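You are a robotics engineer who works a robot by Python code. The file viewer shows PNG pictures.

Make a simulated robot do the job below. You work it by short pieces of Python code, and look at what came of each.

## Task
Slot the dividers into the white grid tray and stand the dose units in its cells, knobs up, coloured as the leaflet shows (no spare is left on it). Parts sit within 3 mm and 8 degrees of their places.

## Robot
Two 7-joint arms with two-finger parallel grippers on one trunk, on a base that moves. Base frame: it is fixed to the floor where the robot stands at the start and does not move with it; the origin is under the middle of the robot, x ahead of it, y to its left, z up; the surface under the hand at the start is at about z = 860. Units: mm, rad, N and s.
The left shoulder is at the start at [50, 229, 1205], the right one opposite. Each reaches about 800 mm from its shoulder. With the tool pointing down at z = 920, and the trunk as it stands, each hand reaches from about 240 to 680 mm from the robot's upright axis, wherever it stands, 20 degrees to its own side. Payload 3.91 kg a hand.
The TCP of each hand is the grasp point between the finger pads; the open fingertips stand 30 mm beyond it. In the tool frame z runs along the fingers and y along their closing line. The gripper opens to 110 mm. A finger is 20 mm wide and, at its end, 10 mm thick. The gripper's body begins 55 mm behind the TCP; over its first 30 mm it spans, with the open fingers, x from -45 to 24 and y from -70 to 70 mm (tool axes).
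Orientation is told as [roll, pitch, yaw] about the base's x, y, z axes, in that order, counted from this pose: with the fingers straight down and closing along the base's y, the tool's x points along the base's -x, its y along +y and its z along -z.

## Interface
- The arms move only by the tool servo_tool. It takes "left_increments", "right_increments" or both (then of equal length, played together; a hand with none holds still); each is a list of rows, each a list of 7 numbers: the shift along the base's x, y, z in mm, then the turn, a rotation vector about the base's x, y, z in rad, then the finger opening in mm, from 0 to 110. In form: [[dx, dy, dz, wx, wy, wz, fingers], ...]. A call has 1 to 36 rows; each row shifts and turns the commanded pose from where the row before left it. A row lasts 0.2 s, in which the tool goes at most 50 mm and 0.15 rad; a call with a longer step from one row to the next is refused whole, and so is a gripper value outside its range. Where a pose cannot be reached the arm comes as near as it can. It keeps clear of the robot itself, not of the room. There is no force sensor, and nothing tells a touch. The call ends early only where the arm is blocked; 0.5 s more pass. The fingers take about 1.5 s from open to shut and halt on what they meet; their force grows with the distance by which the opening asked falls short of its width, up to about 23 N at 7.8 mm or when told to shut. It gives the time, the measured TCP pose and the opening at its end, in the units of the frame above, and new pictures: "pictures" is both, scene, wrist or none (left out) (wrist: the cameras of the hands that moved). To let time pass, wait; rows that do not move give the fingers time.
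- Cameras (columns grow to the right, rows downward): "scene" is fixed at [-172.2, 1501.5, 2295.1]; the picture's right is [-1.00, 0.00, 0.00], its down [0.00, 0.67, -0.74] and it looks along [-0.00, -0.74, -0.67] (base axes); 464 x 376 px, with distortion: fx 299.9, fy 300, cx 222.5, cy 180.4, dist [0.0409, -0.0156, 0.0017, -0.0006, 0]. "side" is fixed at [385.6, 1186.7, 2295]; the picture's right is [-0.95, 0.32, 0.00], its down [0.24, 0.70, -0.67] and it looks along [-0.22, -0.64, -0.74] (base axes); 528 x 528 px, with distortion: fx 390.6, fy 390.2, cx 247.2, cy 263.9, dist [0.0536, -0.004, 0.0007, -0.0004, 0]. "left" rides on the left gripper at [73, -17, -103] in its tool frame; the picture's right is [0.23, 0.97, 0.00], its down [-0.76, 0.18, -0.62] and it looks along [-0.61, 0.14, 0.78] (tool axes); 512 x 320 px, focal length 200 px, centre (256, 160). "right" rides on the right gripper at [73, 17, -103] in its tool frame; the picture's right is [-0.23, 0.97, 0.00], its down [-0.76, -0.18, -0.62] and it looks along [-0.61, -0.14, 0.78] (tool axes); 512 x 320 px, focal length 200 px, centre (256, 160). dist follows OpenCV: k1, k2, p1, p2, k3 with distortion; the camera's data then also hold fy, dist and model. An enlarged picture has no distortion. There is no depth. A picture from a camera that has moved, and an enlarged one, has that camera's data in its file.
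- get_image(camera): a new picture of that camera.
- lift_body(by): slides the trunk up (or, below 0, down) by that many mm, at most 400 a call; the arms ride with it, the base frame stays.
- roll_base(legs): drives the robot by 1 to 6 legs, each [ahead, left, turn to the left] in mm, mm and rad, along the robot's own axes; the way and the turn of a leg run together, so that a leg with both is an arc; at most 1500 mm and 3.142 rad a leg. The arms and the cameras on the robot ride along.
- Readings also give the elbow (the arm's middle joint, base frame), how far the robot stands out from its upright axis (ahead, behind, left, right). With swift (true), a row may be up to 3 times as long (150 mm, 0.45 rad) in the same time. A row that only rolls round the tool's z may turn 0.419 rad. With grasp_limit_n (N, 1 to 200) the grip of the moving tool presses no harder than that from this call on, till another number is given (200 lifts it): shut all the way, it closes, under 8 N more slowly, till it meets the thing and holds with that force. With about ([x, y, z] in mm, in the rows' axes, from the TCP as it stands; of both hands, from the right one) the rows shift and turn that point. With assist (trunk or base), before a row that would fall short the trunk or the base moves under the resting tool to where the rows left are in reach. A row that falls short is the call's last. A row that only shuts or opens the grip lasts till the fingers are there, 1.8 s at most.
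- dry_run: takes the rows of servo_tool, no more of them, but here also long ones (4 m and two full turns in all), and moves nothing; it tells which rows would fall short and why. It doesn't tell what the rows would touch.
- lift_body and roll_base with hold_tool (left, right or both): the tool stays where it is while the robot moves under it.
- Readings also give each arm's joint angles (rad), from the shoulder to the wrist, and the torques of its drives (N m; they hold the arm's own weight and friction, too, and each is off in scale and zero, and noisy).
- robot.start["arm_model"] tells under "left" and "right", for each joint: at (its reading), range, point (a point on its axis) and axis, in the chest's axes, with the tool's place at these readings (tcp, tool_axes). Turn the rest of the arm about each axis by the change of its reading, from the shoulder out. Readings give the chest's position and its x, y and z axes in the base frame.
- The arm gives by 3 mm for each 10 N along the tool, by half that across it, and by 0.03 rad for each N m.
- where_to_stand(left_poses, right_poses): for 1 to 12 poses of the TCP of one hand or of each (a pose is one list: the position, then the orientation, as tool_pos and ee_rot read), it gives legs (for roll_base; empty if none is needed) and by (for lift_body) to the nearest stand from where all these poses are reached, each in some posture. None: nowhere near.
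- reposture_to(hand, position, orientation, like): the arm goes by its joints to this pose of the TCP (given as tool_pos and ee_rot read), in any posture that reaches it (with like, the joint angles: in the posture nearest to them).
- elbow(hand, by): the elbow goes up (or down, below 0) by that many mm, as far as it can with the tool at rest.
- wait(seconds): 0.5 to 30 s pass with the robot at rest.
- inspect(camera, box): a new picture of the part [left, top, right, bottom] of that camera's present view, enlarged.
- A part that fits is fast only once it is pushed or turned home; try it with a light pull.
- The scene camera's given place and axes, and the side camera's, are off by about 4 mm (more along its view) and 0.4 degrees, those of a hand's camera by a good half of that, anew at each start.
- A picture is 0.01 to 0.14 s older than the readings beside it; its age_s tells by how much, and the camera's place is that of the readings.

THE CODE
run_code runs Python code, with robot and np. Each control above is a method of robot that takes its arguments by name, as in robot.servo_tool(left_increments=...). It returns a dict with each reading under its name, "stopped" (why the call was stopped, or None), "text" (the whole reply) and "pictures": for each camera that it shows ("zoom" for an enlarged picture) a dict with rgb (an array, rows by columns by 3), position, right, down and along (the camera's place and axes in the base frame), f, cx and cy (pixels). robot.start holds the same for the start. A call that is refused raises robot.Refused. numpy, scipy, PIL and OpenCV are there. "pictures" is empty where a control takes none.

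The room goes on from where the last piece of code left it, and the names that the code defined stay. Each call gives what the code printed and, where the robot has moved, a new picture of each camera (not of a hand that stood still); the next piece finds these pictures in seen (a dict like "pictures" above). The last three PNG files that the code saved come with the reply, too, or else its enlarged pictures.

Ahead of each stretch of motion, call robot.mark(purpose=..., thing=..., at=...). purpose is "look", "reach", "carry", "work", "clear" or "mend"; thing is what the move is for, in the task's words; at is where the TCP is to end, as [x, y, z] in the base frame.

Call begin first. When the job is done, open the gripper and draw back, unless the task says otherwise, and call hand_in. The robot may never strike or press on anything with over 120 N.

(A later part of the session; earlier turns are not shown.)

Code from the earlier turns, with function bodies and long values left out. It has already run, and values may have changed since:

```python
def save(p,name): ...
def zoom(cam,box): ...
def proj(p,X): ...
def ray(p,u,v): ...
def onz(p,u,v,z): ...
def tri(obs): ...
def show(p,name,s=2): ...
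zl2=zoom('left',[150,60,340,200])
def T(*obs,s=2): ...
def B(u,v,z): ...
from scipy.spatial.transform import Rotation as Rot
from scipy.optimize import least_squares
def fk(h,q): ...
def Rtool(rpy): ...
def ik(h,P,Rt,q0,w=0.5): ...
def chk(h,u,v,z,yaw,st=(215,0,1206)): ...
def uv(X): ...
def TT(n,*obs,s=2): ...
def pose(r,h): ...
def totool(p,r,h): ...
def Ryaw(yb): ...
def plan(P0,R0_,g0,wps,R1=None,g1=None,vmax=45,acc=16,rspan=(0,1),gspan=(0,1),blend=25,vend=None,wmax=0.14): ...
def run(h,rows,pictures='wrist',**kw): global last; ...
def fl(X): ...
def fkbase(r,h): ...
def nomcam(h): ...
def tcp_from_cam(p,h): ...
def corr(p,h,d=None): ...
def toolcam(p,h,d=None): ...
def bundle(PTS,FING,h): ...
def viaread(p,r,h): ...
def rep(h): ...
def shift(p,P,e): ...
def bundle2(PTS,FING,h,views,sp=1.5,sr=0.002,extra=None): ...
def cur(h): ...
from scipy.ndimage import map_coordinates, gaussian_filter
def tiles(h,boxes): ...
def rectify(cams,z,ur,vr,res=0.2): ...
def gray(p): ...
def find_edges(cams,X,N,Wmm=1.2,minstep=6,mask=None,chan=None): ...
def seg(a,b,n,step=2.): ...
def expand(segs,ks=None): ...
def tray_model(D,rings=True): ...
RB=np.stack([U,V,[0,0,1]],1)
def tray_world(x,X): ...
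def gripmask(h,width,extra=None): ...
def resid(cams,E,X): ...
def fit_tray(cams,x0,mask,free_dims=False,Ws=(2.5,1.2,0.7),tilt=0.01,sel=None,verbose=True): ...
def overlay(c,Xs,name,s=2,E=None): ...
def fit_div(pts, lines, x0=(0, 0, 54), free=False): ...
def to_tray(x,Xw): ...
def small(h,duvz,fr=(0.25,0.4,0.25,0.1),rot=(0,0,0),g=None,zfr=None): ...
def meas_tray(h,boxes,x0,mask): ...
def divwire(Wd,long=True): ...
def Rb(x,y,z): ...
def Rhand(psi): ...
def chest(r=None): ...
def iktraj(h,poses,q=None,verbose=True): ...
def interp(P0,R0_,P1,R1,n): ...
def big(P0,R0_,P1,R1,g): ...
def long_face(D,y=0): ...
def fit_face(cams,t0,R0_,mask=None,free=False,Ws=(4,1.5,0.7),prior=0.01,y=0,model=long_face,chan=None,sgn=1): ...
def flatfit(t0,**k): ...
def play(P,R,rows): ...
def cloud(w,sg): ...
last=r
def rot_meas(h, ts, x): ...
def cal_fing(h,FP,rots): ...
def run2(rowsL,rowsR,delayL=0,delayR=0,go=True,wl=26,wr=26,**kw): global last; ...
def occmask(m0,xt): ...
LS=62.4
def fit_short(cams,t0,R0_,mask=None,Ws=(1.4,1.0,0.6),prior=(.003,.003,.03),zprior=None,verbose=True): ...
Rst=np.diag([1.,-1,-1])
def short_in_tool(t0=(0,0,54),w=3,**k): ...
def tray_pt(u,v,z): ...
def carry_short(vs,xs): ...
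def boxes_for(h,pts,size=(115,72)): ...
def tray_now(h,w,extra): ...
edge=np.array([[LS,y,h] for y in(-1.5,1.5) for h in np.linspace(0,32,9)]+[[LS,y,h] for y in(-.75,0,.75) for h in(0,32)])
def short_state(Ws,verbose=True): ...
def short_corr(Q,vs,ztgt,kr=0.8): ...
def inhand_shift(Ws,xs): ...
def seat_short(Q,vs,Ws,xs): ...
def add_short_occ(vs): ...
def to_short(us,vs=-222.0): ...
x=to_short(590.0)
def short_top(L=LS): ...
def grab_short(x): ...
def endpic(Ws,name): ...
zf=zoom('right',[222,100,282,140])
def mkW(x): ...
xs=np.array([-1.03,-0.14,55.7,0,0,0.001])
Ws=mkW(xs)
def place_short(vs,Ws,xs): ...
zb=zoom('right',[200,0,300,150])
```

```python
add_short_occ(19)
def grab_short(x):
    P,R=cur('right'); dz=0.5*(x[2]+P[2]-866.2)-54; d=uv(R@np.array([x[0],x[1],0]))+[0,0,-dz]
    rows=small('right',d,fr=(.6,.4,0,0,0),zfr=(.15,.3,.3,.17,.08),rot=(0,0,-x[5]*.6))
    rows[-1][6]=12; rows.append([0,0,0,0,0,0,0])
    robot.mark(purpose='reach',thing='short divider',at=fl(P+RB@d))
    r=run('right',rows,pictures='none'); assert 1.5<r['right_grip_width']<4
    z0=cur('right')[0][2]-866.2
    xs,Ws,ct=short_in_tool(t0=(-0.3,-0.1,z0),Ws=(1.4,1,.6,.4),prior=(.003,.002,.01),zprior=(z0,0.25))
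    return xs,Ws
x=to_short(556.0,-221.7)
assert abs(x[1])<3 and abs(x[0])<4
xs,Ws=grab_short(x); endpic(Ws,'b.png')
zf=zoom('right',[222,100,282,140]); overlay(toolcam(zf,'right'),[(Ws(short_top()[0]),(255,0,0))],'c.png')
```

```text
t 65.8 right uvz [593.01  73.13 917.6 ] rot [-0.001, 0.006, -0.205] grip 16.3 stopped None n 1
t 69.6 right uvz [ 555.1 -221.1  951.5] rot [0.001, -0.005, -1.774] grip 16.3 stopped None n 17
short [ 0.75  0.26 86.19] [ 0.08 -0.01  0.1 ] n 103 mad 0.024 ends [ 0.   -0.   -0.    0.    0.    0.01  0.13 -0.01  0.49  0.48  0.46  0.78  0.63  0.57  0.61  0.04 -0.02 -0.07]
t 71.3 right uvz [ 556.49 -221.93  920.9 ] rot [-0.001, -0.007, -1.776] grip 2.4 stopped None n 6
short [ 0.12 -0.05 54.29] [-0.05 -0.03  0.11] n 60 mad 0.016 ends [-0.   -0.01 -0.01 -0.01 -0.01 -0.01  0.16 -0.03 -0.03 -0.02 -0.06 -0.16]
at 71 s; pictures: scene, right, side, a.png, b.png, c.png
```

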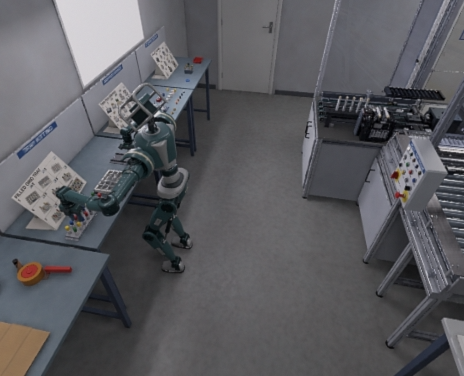

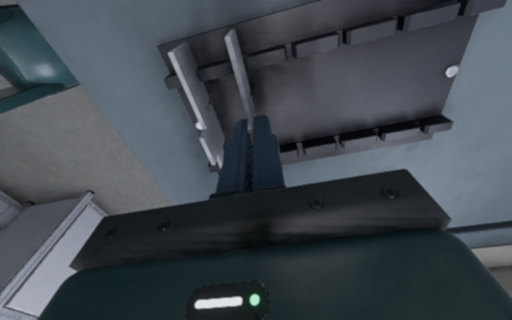

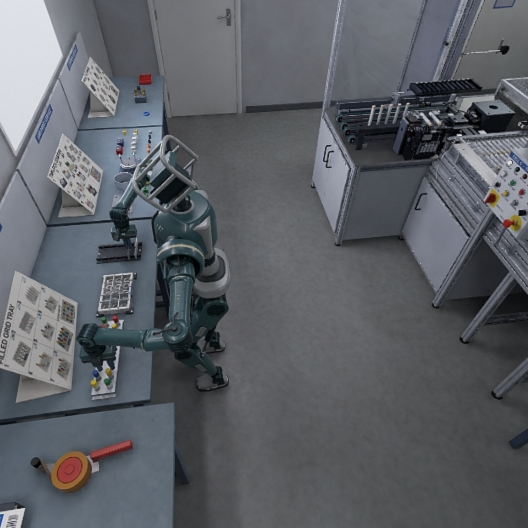

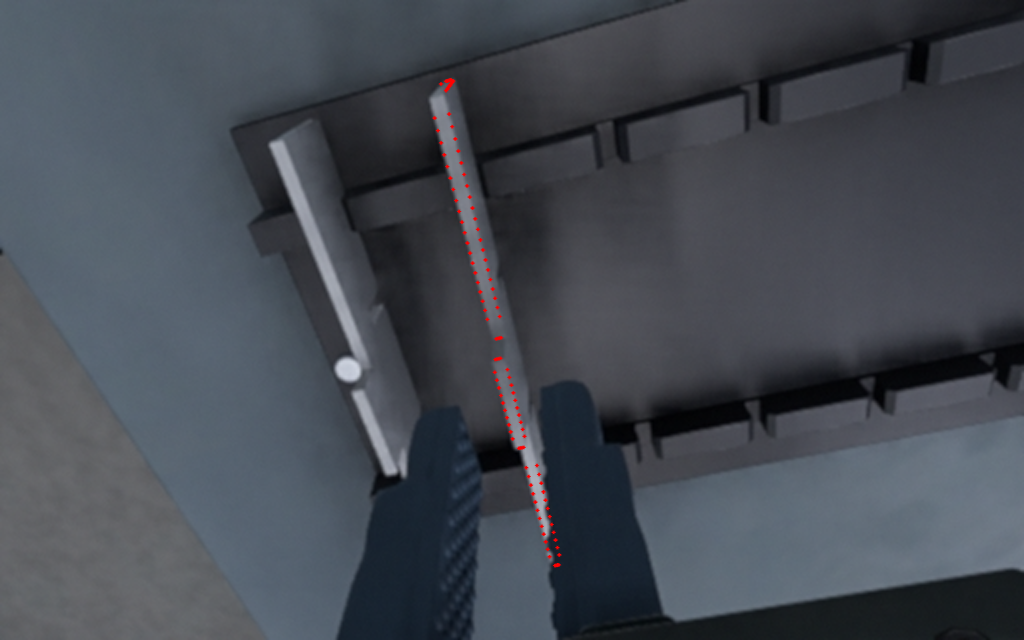

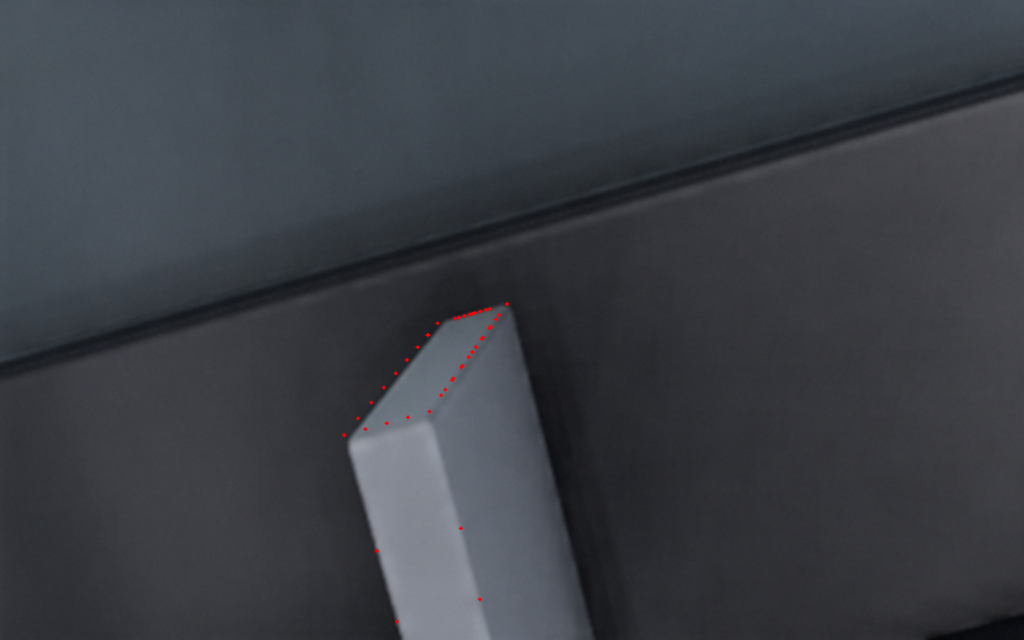

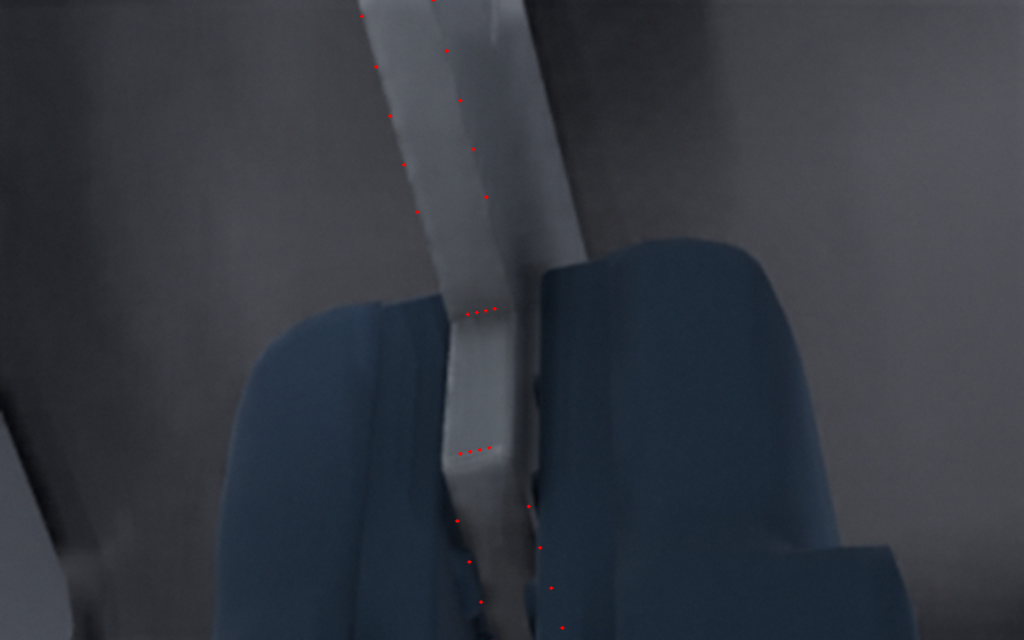

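```python
xs=np.array([-0.1,-0.05,54.3,0,0.006,0.002]); Ws=mkW(xs)
r=carry_short(-19,xs); endpic(Ws,'a.png')
Q=place_short(-19,Ws,xs)
zb=zoom('right',[200,0,300,150]); overlay(toolcam(zb,'right'),[(Ws(short_top()[0]),(255,0,0))],'c.png')
```

```text
t 75.8 right uvz [593.74  35.72 954.7 ] rot [0.002, 0.002, -0.213] grip 2.3 stopped None n 21
tray [592.32  53.29 888.85] [ 0.1   0.12 -0.36]  n 402 mad 0.085
[[-62.65 -17.97  12.44]
 [ -0.65 -18.3   11.96]
 [ 61.34 -18.64  11.48]]
[ 0.32 -0.7  -9.96] [ 0.   -0.01  0.  ]
t 77.1 right uvz [594.67  35.19 945.1 ] rot [0.005, -0.006, -0.205] grip 2.3 stopped None n 4
tray [591.91  53.78 888.16] [ 0.07  0.08 -0.42]  n 384 mad 0.083
[[-61.73 -19.11   1.83]
 [  0.27 -18.89   1.89]
 [ 62.28 -18.67   1.95]]
t 77.9 right uvz [593.93  33.82 938.1 ] rot [0.004, -0.005, -0.203] grip 2.3 stopped None n 3
[8.16, -1.49, 5.96, 1.62, 0.02, -0.03, 0.07]
tray [592.9   54.45 889.42] [-0.    0.13 -0.38]  n 405 mad 0.081
[[-61.93 -19.3   -4.98]
 [  0.07 -19.04  -4.96]
 [ 62.07 -18.79  -4.94]]
t 79.1 right uvz [593.34  34.21 918.7 ] rot [0.004, -0.005, -0.205] grip 2.3 stopped None n 5
[6.86, -1.72, 4.18, 0.95, -0.04, -0.18, -0.04]
tray [593.19  51.3  890.  ] [ 0.04  0.02 -0.49]  n 318 mad 0.089
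[[-61.85 -19.25 -25.84]
 [  0.15 -19.04 -25.94]
 [ 62.15 -18.83 -26.05]]
at 79 s; pictures: scene, right, side, a.png, c.png
```

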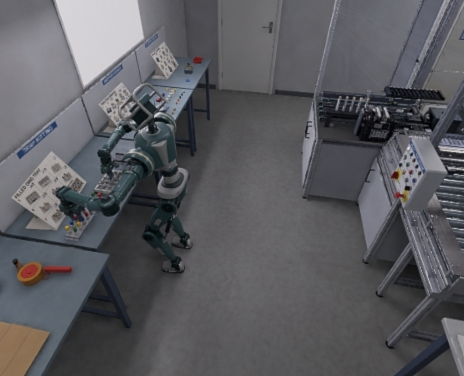

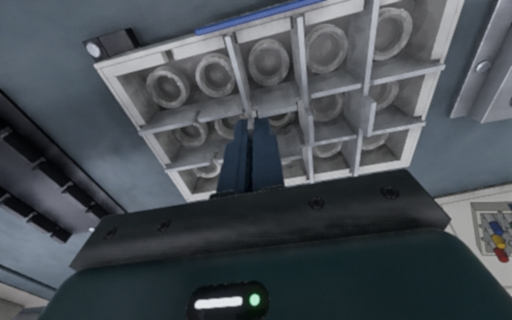

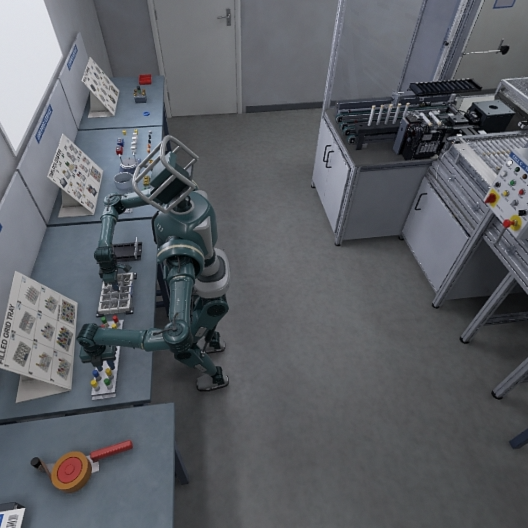

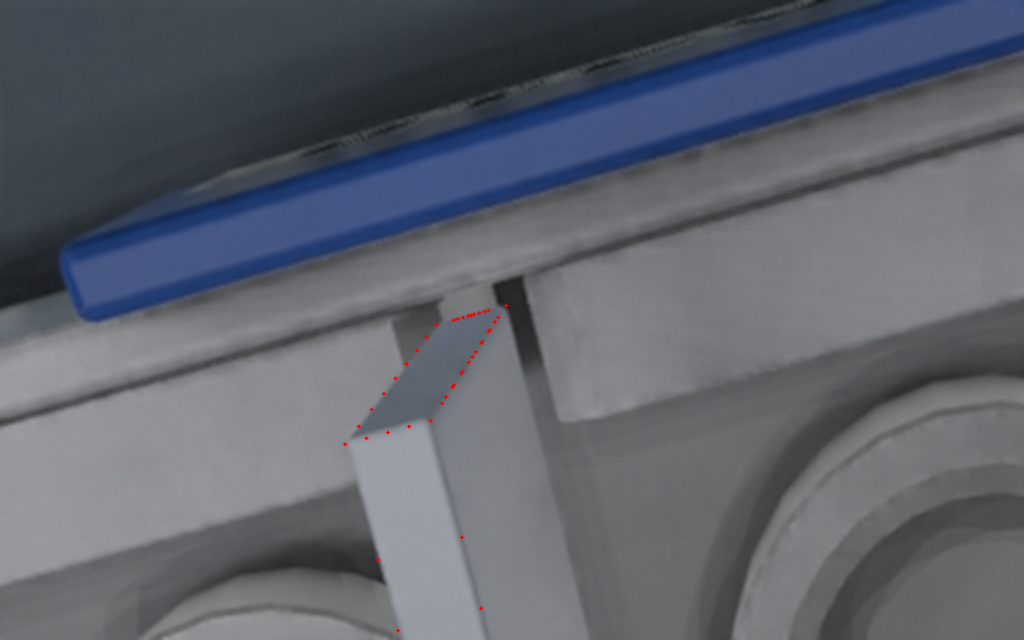

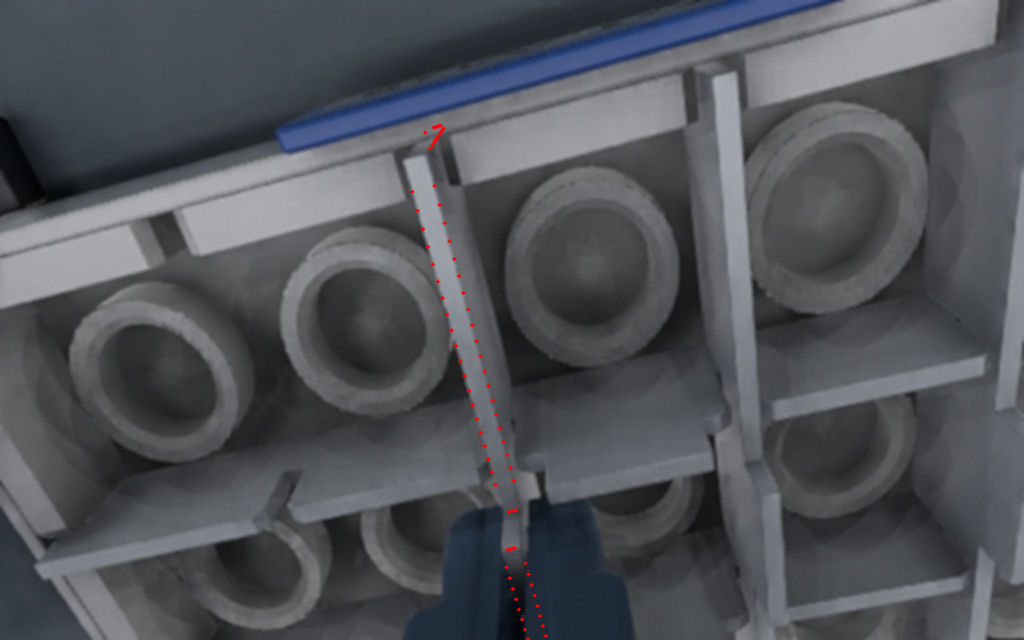

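```python
add_short_occ(-19)
x=to_short(521.9,-221.5)
assert abs(x[1])<3 and abs(x[0])<4
xs,Ws=grab_short(x); endpic(Ws,'b.png')
zf=zoom('right',[222,100,282,140]); overlay(toolcam(zf,'right'),[(Ws(short_top()[0]),(255,0,0))],'c.png')
```

```text
t 79.7 right uvz [595.02  35.47 914.3 ] rot [0.004, -0.003, -0.205] grip 16.5 stopped None n 1
t 83.4 right uvz [ 520.7  -222.65  952.9 ] rot [-0.002, 0.0, -1.773] grip 16.5 stopped None n 17
short [ 1.11  2.18 86.74] [ 0.05 -0.12  0.21] n 96 mad 0.03 ends [ 0.01  0.01  0.01  0.02  0.02  0.02  0.16 -0.01  0.12  0.09  0.4   0.    0.03  0.61  0.66 -0.38  0.02  0.04]
t 85.2 right uvz [ 523.34 -221.08  919.9 ] rot [0.007, -0.001, -1.784] grip 2.5 stopped None n 6
short [ 0.27  0.   53.38] [ 0.06 -0.39  0.01] n 60 mad 0.02 ends [ 0.01  0.01  0.01  0.01  0.02  0.    0.07 -0.06 -0.05 -0.02 -0.15 -0.13]
at 85 s; pictures: scene, right, side, a.png, b.png, c.png
```

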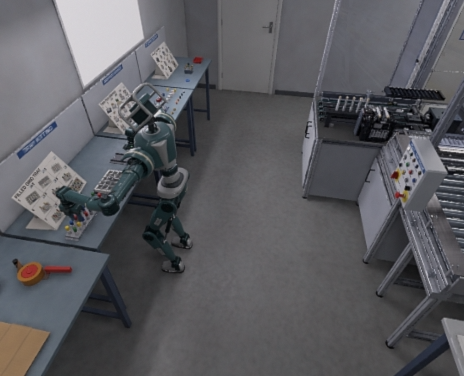

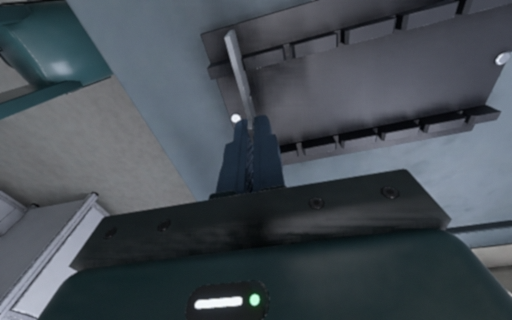

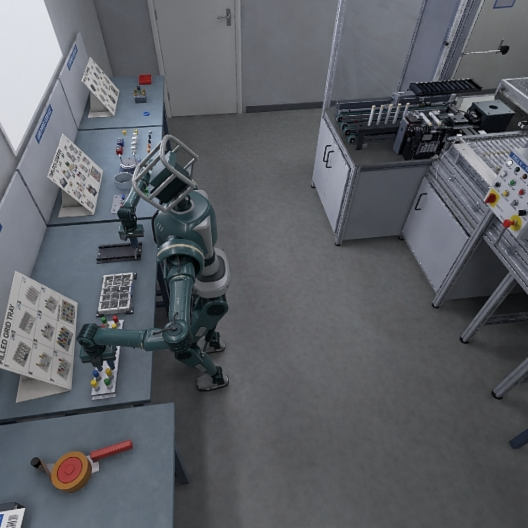

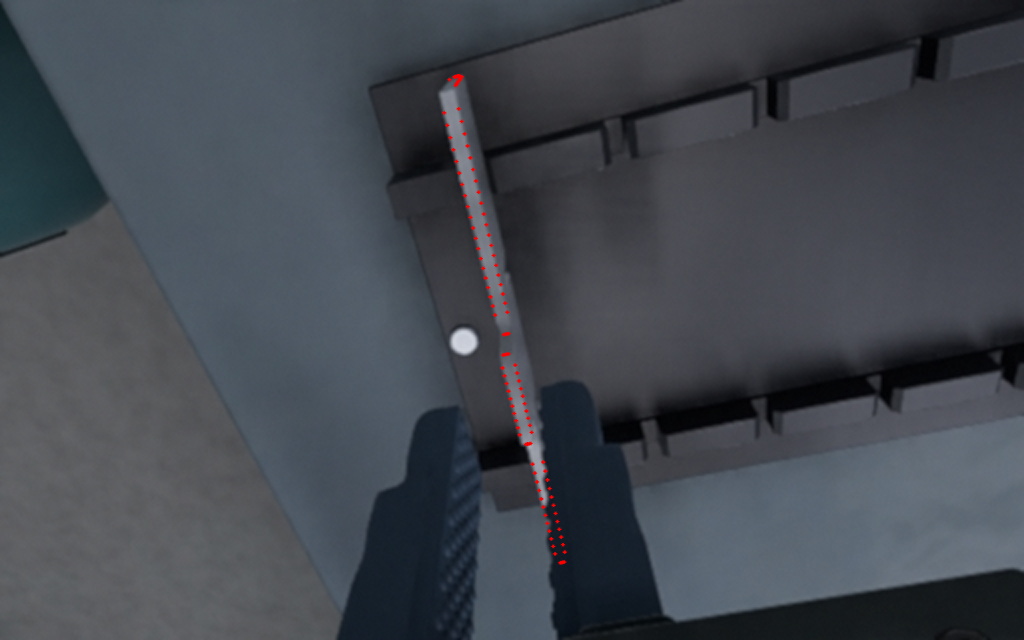

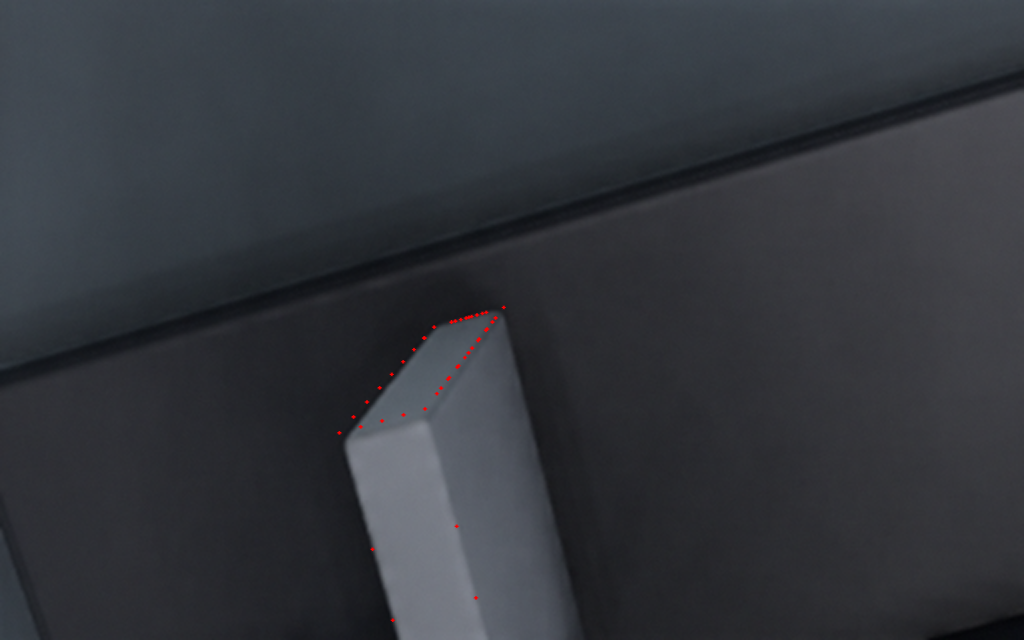

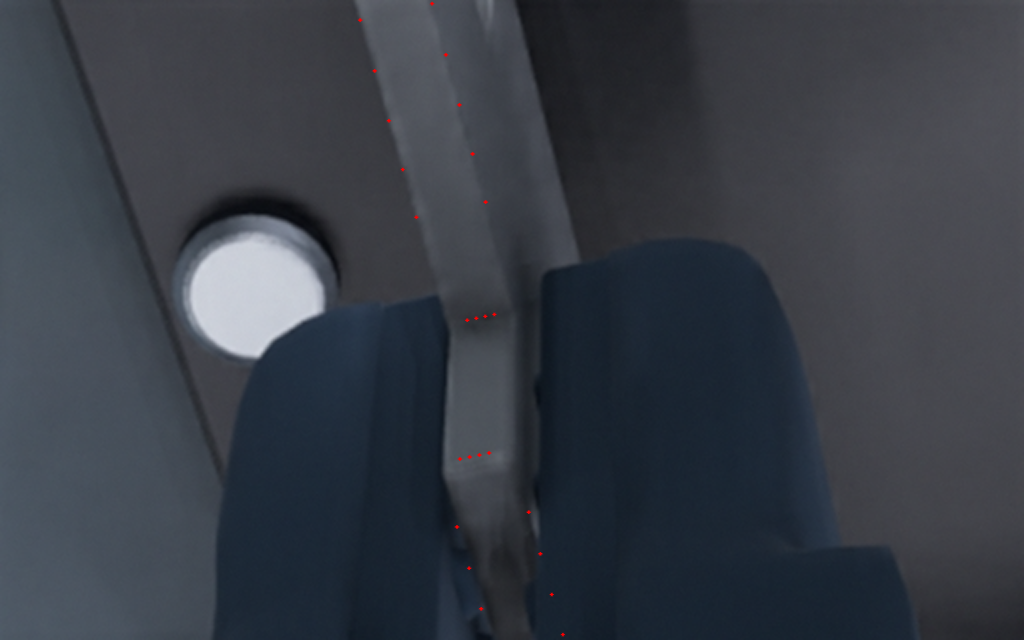

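```python
xs=np.array([-0.06,0.0,53.5,0,0.002,0.001]); Ws=mkW(xs)
r=carry_short(-57,xs); endpic(Ws,'a.png')
Q=place_short(-57,Ws,xs)
zb=zoom('right',[200,0,300,150]); overlay(toolcam(zb,'right'),[(Ws(short_top()[0]),(255,0,0))],'c.png')
```

```text
t 89.8 right uvz [593.29  -2.35 955.4 ] rot [-0.005, -0.005, -0.203] grip 2.5 stopped None n 21
tray [592.94  53.14 888.86] [0.03 0.08 0.01]  n 348 mad 0.078
[[-61.63 -56.61  11.52]
 [  0.37 -56.73  11.67]
 [ 62.37 -56.85  11.83]]
[-0.37 -0.27 -9.67] [0 0 0]
t 90.8 right uvz [592.96  -2.72 945.6 ] rot [-0.005, -0.004, -0.201] grip 2.5 stopped None n 4
tray [593.25  54.27 887.96] [-0.06  0.11 -0.35]  n 359 mad 0.081
[[-62.76 -57.52   2.11]
 [ -0.76 -57.19   2.21]
 [ 61.24 -56.87   2.31]]
t 91.7 right uvz [592.96  -2.72 937.5 ] rot [-0.005, -0.005, -0.201] grip 2.5 stopped None n 3
[7.81, -1.19, 5.91, 1.56, -0.01, 0.02, 0.02]
tray [592.5   52.33 889.24] [-0.02  0.14 -0.35]  n 328 mad 0.077
[[-61.79 -57.18  -4.57]
 [  0.21 -56.86  -4.39]
 [ 62.21 -56.54  -4.21]]
t 92.8 right uvz [593.88  -2.74 916.6 ] rot [-0.005, -0.002, -0.203] grip 2.5 stopped None n 5
[7.28, -1.92, 4.95, 1.39, -0.03, -0.09, 0.03]
tray [593.02  52.66 888.11] [ 0.04  0.16 -0.41]  n 239 mad 0.056
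[[-61.77 -57.36 -25.63]
 [  0.23 -57.06 -25.57]
 [ 62.23 -56.75 -25.5 ]]
at 93 s; pictures: scene, right, side, a.png, c.png
```

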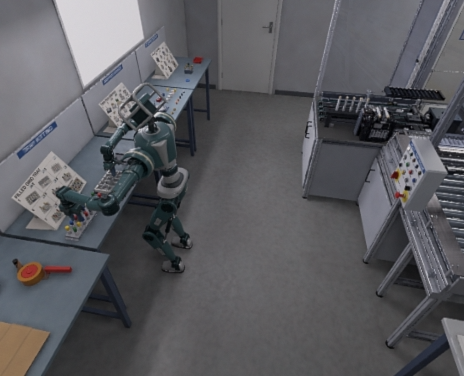

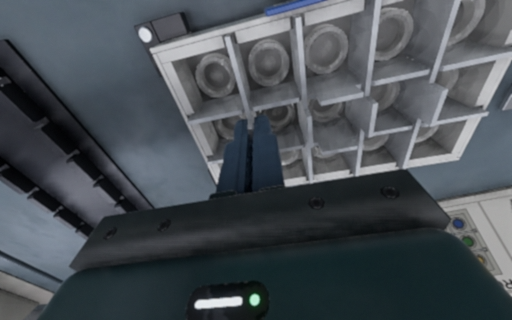

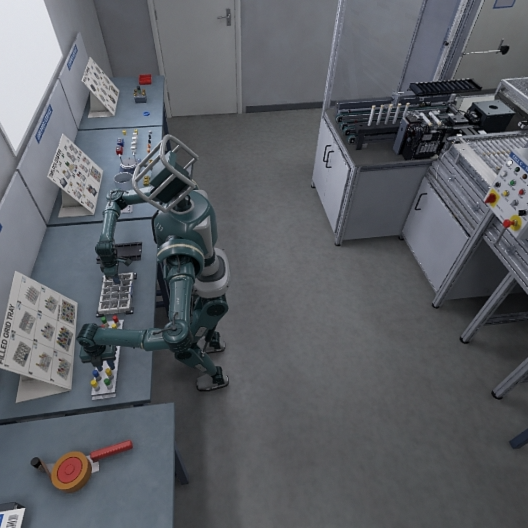

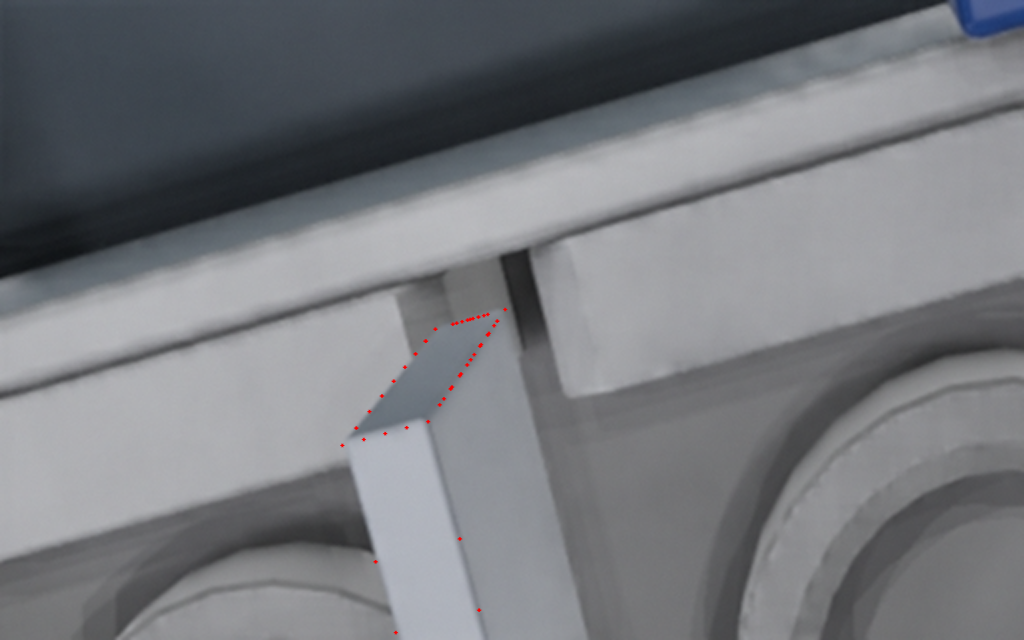

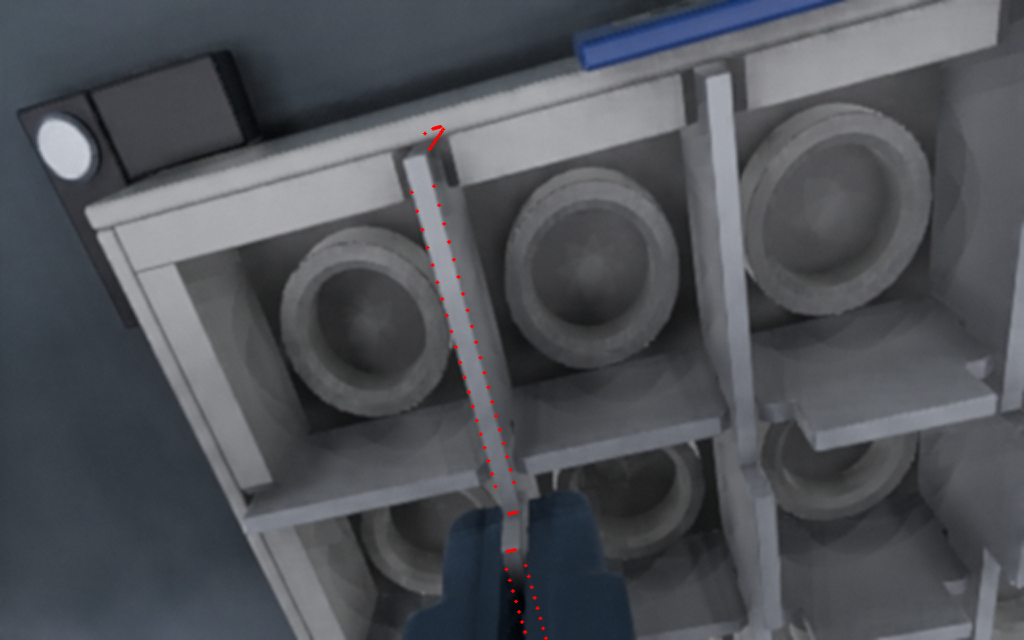

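```python
add_short_occ(-57)
u1=zoom('left',[205,30,305,130]); show(u1,'a.png')
u2=zoom('left',[165,10,265,120]); show(u2,'b.png')
u3=zoom('right',[0,0,512,320])
zs=zoom('side',[80,350,140,410]); show(zs,'c.png')
P,R=tcp_from_cam(u1,'left'); print(uv(P), last['left_tool_pos'], uv(cur('left')[0]))
```

```text
[570.02 472.53 986.36] [653.9, 348.8, 985.7] [570.21 472.85 986.03]
at 93 s; pictures: a.png, b.png, c.png
```

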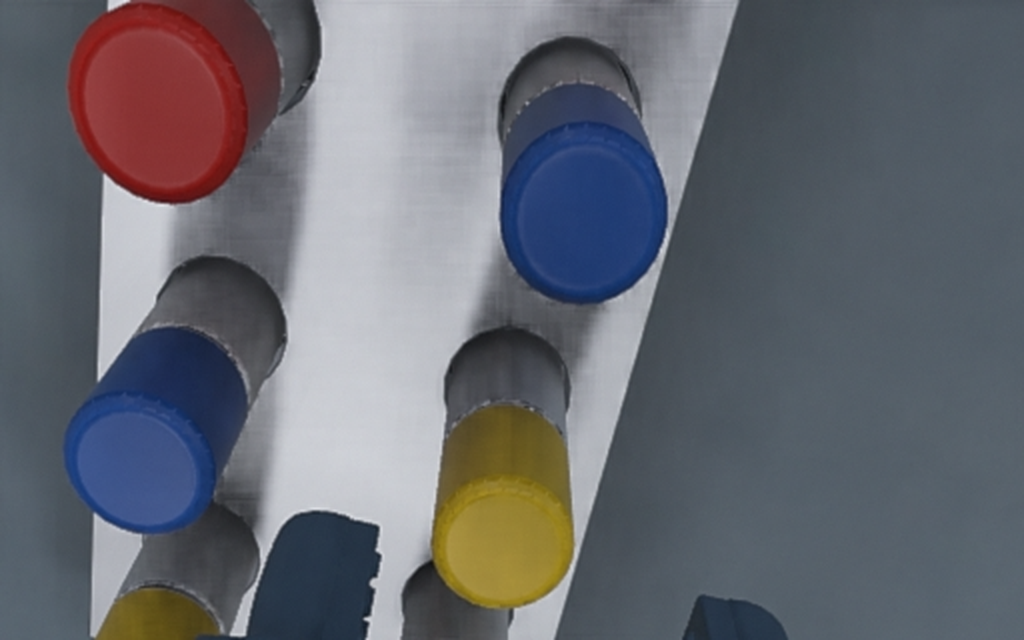

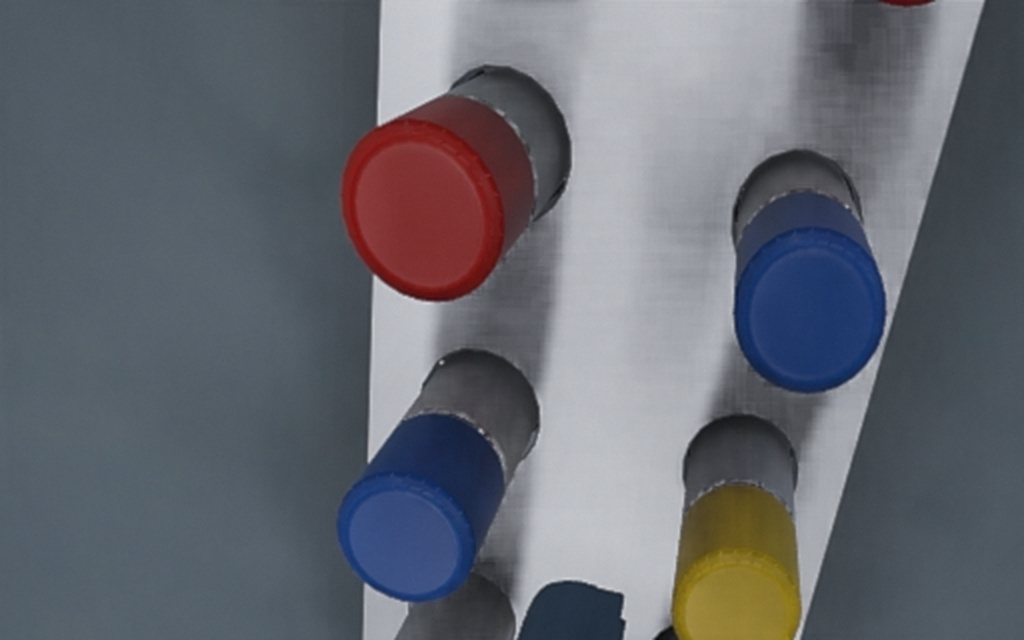

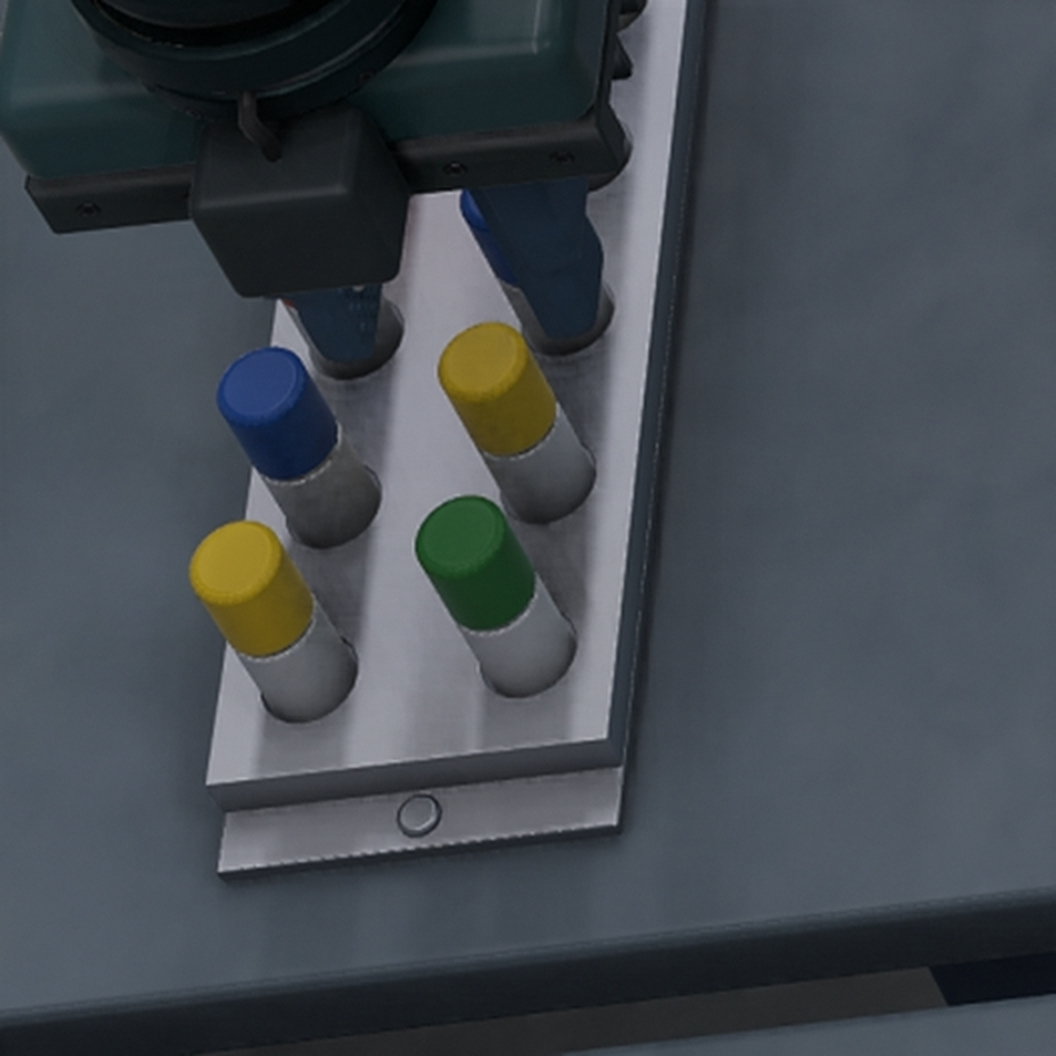

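```python
def chanf(col):
    def f(p):
        k='_c'+col
        if k not in p:
            a=p['rgb'].astype(float); R_,G_,B_=a[...,0],a[...,1],a[...,2]
            v={'Y':np.minimum(R_,G_)-B_,'B':B_-np.maximum(R_,G_),'G':G_-np.maximum(R_,B_),'R':R_-np.maximum(G_,B_)}[col]
            p[k]=gaussian_filter(np.clip(v,0,None),0.7)
        return p[k]
    return f
KN=np.array([9.0,25.0])
def knob_pts(c,ax,o,Rk,Hk,bottom=True):
    """silhouette of the knob with top centre c and axis ax (up) seen from o"""
    d=o-c; d=d-ax*(d@ax); D=np.linalg.norm(d); e1=d/D; e2=np.cross(ax,e1); a0=np.arccos(min(Rk/D,0.99)); X=[];N=[]
    for a in np.linspace(a0+.1,2*np.pi-a0-.1,26):
        n=e1*np.cos(a)+e2*np.sin(a); X.append(c-0.9*ax+(Rk-0.1)*n); N.append(np.r_[n,np.cross(ax,n)])
    for s in(1,-1):
        n=e1*np.cos(a0)+s*e2*np.sin(a0)
        for t in np.linspace(3,Hk-2,8): X.append(c-t*ax+Rk*n); N.append(np.r_[n,ax])
    if bottom:
      for a in np.linspace(-a0+.25,a0-.25,14):
        n=e1*np.cos(a)+e2*np.sin(a); X.append(c-Hk*ax+Rk*n); N.append(np.r_[n,np.cross(ax,n)])
    return np.array(X),np.array(N)
def fit_knob(cams,c0,col,up,Ws=(3,1.5,0.8),free=False,zs=0.3,mask=None,tilt=1e-4,verbose=True):
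    o=cams[0]['position']; b1=np.cross(up,[1.,0,0]);b1/=np.linalg.norm(b1);b2=np.cross(up,b1)
    x=np.r_[c0,0,0,KN]
    def axf(x): a=up+x[3]*b1+x[4]*b2; return a/np.linalg.norm(a)
    for Wm in Ws:
        X,N=knob_pts(x[:3],axf(x),o,*x[5:]); E=find_edges(cams,X,N,Wm,minstep=8,mask=mask,chan=chanf(col))
        if len(E)<8: print('few edges',len(E)); return None
        s=least_squares(lambda v:np.r_[resid(cams,E,knob_pts(v[:3],axf(v),o,*v[5:])[0])/0.12,(v[:3]-c0)@up/zs,v[3:5]/tilt,(v[5:]-KN)/(2 if free else .003)],x,loss='soft_l1' if Wm>1 else 'cauchy',x_scale=[1,1,1,.01,.01,1,1]); x=s.x
    return dict(c=x[:3],ax=axf(x),dims=x[5:],n=len(E),mad=np.median(np.abs(s.fun[:len(E)]))*.12,X=knob_pts(x[:3],axf(x),o,*x[5:])[0])
RACK={}
for k,(a,b) in enumerate(zip('RYGBRBYG','GRYBGRBY')): RACK[(0,k)]=a; RACK[(1,k)]=b
def rack_pt(i,k): return B(571.6+46.3*i,232.8+40*k,932)
UP=np.array([0,0,1.])
u4=zoom('left',[175,100,275,165])
cu=[corr(p,'left') for p in(u1,u2,u4)]; cz=[corr(zl2,'left')]
ov=[]
for key in[(0,5),(0,6),(0,7),(1,5),(1,6)]:
    f=fit_knob(cu,rack_pt(*key),RACK[key],UP,free=True,zs=.01,Ws=(4,3,1.5,.8)); g=fit_knob(cz,rack_pt(*key),RACK[key],UP,free=True,zs=.01,Ws=(4,3,1.5,.8))
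    X,e=tri([(cu[0],*proj(cu[0],f['c'])[0]),(cz[0],*proj(cz[0],g['c'])[0])])
    print(key,uv(f['c']),f['dims'],f['n'],round(f['mad'],3),'| l0',uv(g['c']),g['dims'],'tri',uv(X)); ov.append((f['X'],(0,255,255)))
overlay(cu[0],ov,'a.png')
```

```text
(0, 5) [571.96 433.62 932.  ] [ 9.29 26.55] 56 0.036 | l0 [573.27 434.27 932.  ] [ 8.82 26.26] tri [572.12 433.29 933.89]
(0, 6) [572.11 474.41 932.  ] [ 9.28 25.88] 56 0.041 | l0 [573.49 474.65 932.  ] [ 8.76 26.3 ] tri [572.3  473.46 933.93]
(0, 7) [572.23 515.21 932.  ] [ 9.25 25.83] 56 0.039 | l0 [573.87 515.44 932.  ] [ 8.5  26.96] tri [572.45 513.63 934.25]
(1, 5) [618.86 433.48 932.  ] [ 9.26 26.38] 56 0.054 | l0 [619.49 433.87 932.  ] [ 8.64 25.74] tri [618.59 433.27 933.17]
(1, 6) [618.93 474.12 932.  ] [ 9.34 25.64] 56 0.062 | l0 [619.76 474.26 932.  ] [ 8.83 25.8 ] tri [618.63 473.39 933.45]
at 93 s; pictures: a.png
```

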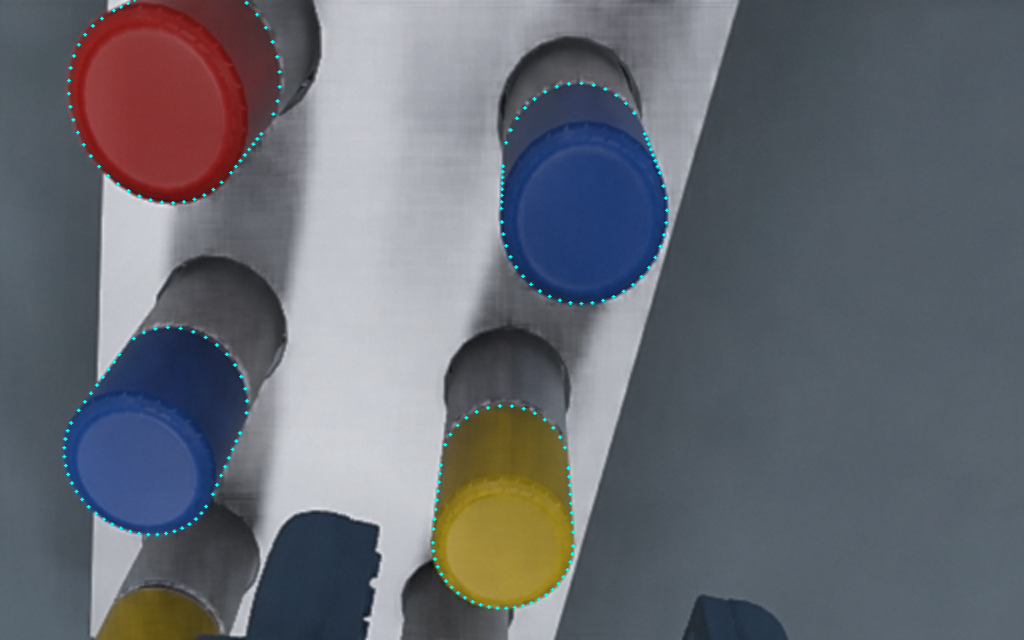

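```python
KN=np.array([9.1,25.5]); ZT=934.5
def rack_pt(i,k): return B(572.0+46*i+0.17*(k-6),233.2+40*k-0.2*i,ZT)
f=fit_knob(cu,rack_pt(0,6),'Y',UP); P,R=tcp_from_cam(u1,'left'); d=uv(f['c']+[0,0,12]-P); print(uv(f['c']),d)
PR,RR=cur('right'); robot.mark(purpose='clear',thing='short divider',at=fl(PR))
run('right',[[0,0,0,0,0,0,16]],pictures='none'); PR,RR=cur('right')
park=B(545,-270,1020)
rowsR=plan(PR,RR,16,[[PR[0],PR[1],990],park],Ryaw(0),70,vmax=42,acc=12,vend=10,gspan=(.2,.9),blend=36)
rowsL=small('left',d,fr=(.4,.4,.2,0,0,0),zfr=(.12,.22,.26,.22,.12,.06),g=30)
robot.mark(purpose='reach',thing='yellow dose unit',at=fl(P+RB@d))
r=run2(rowsL,rowsR,delayL=max(0,len(rowsR)-6))
UPT=np.array([0,0,-1.])
def knob_tool(col,c0,w,**k):
    ts=tiles('left',[[205,65,305,128],[205,105,305,168]]); ct=[toolcam(p,'left') for p in ts]
    def mask(c,X):
        o=c['position']; D=X-o; ok=np.ones(len(X),bool)
        for lo,hi in[((-10.3,-w/2-17,-60),(10.3,-w/2-.3,31)),((-10.3,w/2+.3,-60),(10.3,w/2+17,31))]:
            t1=(np.array(lo)-o)/D; t2=(np.array(hi)-o)/D
            tn=np.minimum(t1,t2).max(1); tf=np.maximum(t1,t2).min(1); ok&=~((tn<tf)&(tn<1.02)&(tf>0))
        return ok
    f=fit_knob(ct,np.array(c0,float),col,UPT,mask=mask,**k); return f,ct
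f,ct=knob_tool('Y',(0,0,12),30,zs=0.7); print(f['c'],f['n'],f['mad'])
zq=zoom('left',[205,60,305,170]); overlay(toolcam(zq,'left'),[(f['X'],(0,255,255))],'a.png')
```

```text
[572.37 473.09 934.75] [  2.36   0.56 -39.62]
t 93.4 right uvz [593.96  -2.62 913.7 ] rot [-0.005, 0.0, -0.203] grip 16.5 stopped None n 1
n 12 gap [309, 307, 308, 338, 376, 415, 454, 493, 527, 551, 567, 573]
every row is in reach
t 96.1 stopped None grips L R 30.5 70.3
[-0.1   0.35 12.86] 53 0.049361282925967497
at 96 s; pictures: scene, right, left, side, a.png
```

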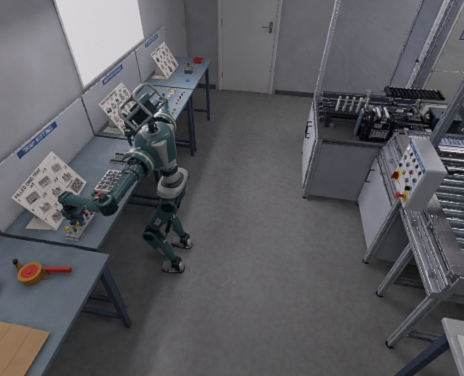

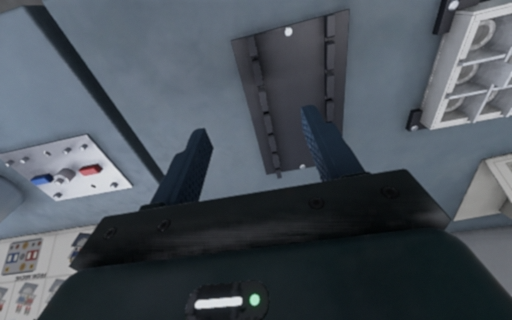

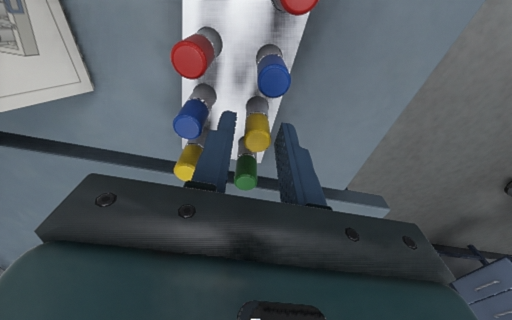

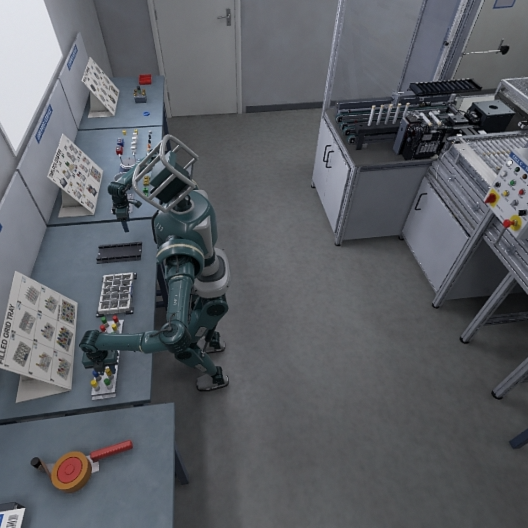

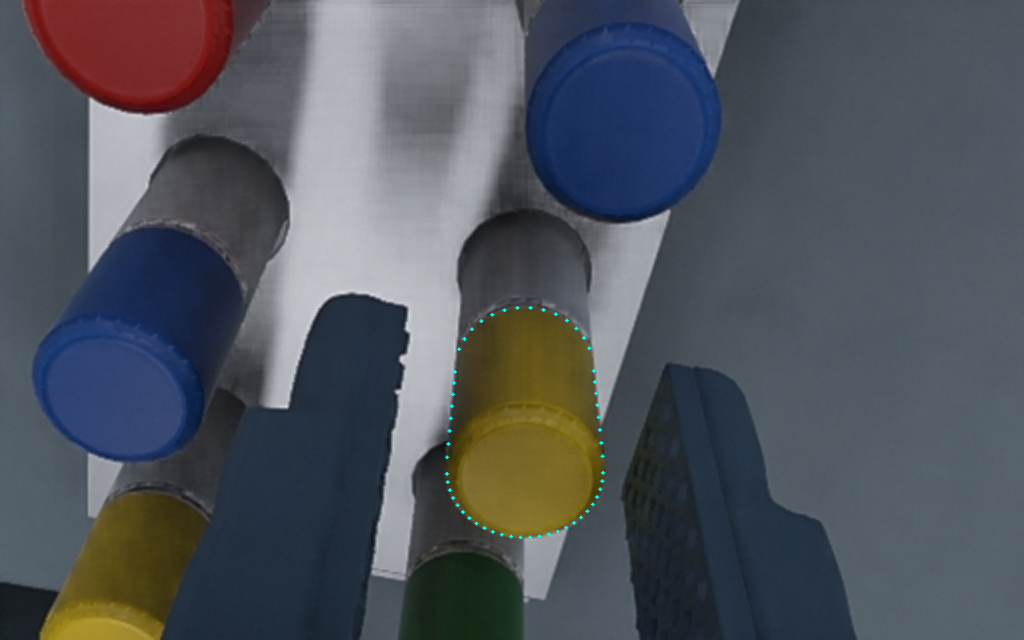

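```python
RtL=Ryaw(np.radians(89.75)); UL=70.5
def grip_unit(f,col):
    P,R=cur('left'); c=f['c']; d=R@np.array([c[0],c[1],0]) 
    rows=[]
    if abs(c[1])>0.5 or abs(c[0])>1.5: rows.append([float(d[0]),float(d[1]),0,0,0,0,25])
    else: d*=0
    rows.append([0,0,0,0,0,0,0])
    robot.mark(purpose='reach',thing=NAME[col]+' dose unit',at=fl(P+d))
    r=run('left',rows,pictures='none',grasp_limit_n=16); assert 14<r['left_grip_width']<20
    g,ct=knob_tool(col,(c[0]-(c[0] if len(rows)>1 else 0),0,c[2]),18,zs=0.15,Ws=(1.5,1,.6)); print('in hand',g['c'],g['n'],round(g['mad'],3))
    P,R=cur('left'); g['ax']=R.T@UP
    return g
NAME={'Y':'yellow','B':'blue','G':'green','R':'red'}
def carry_unit(g,cell,col):
    P,R=cur('left'); bot=g['c']-UL*g['ax']
    tgt=tray_pt(cell[0],cell[1],-15+7)-RtL@bot; zc=ZT+bot[2]+17
    rows=plan(P,R,0,[[P[0],P[1],zc],[tgt[0],tgt[1],zc],tgt],RtL,0,vmax=42,acc=11,vend=8,rspan=(.15,.85),blend=[24,30])
    rows=refine(P,rows)
    t=robot.dry_run(left_increments=rows)['text']; assert 'every row is in reach' in t,t
    robot.mark(purpose='carry',thing=NAME[col]+' dose unit',at=fl(tgt))
    return rows
def refine(P,rows): return rows
g=grip_unit(f,'Y')
rows=carry_unit(g,(0,-76),'Y'); P,R=cur('left')
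for (p,_) in play(P,R,rows): print(uv(p)-[0,0,g['c'][2]+UL])
```

```text
t 97.3 left uvz [573.09 474.02 946.7 ] rot [0.007, -0.001, 1.365] grip 17.7 stopped None n 1
in hand [-0.04 -0.02 12.79] 39 0.053
[573.   473.17 871.62]
[573.   473.17 889.37]
[573.   473.17 917.56]
[573.54 459.27 950.07]
[575.07 419.57 951.5 ]
[576.61 379.73 951.5 ]
[578.14 339.9  951.5 ]
[579.68 300.06 951.5 ]
[581.22 260.22 951.5 ]
[582.75 220.38 951.5 ]
[584.29 180.55 951.5 ]
[585.82 140.71 951.5 ]
[587.36 100.87 951.5 ]
[588.9   61.03 951.5 ]
[590.43  21.19 951.5 ]
[591.76 -13.21 945.51]
[592.12 -22.43 920.03]
[592.12 -22.43 899.53]
[592.12 -22.43 886.62]
[592.12 -22.43 881.3 ]
at 97 s; pictures: scene, left, side, 556_zoom.png, 557_zoom.png
```

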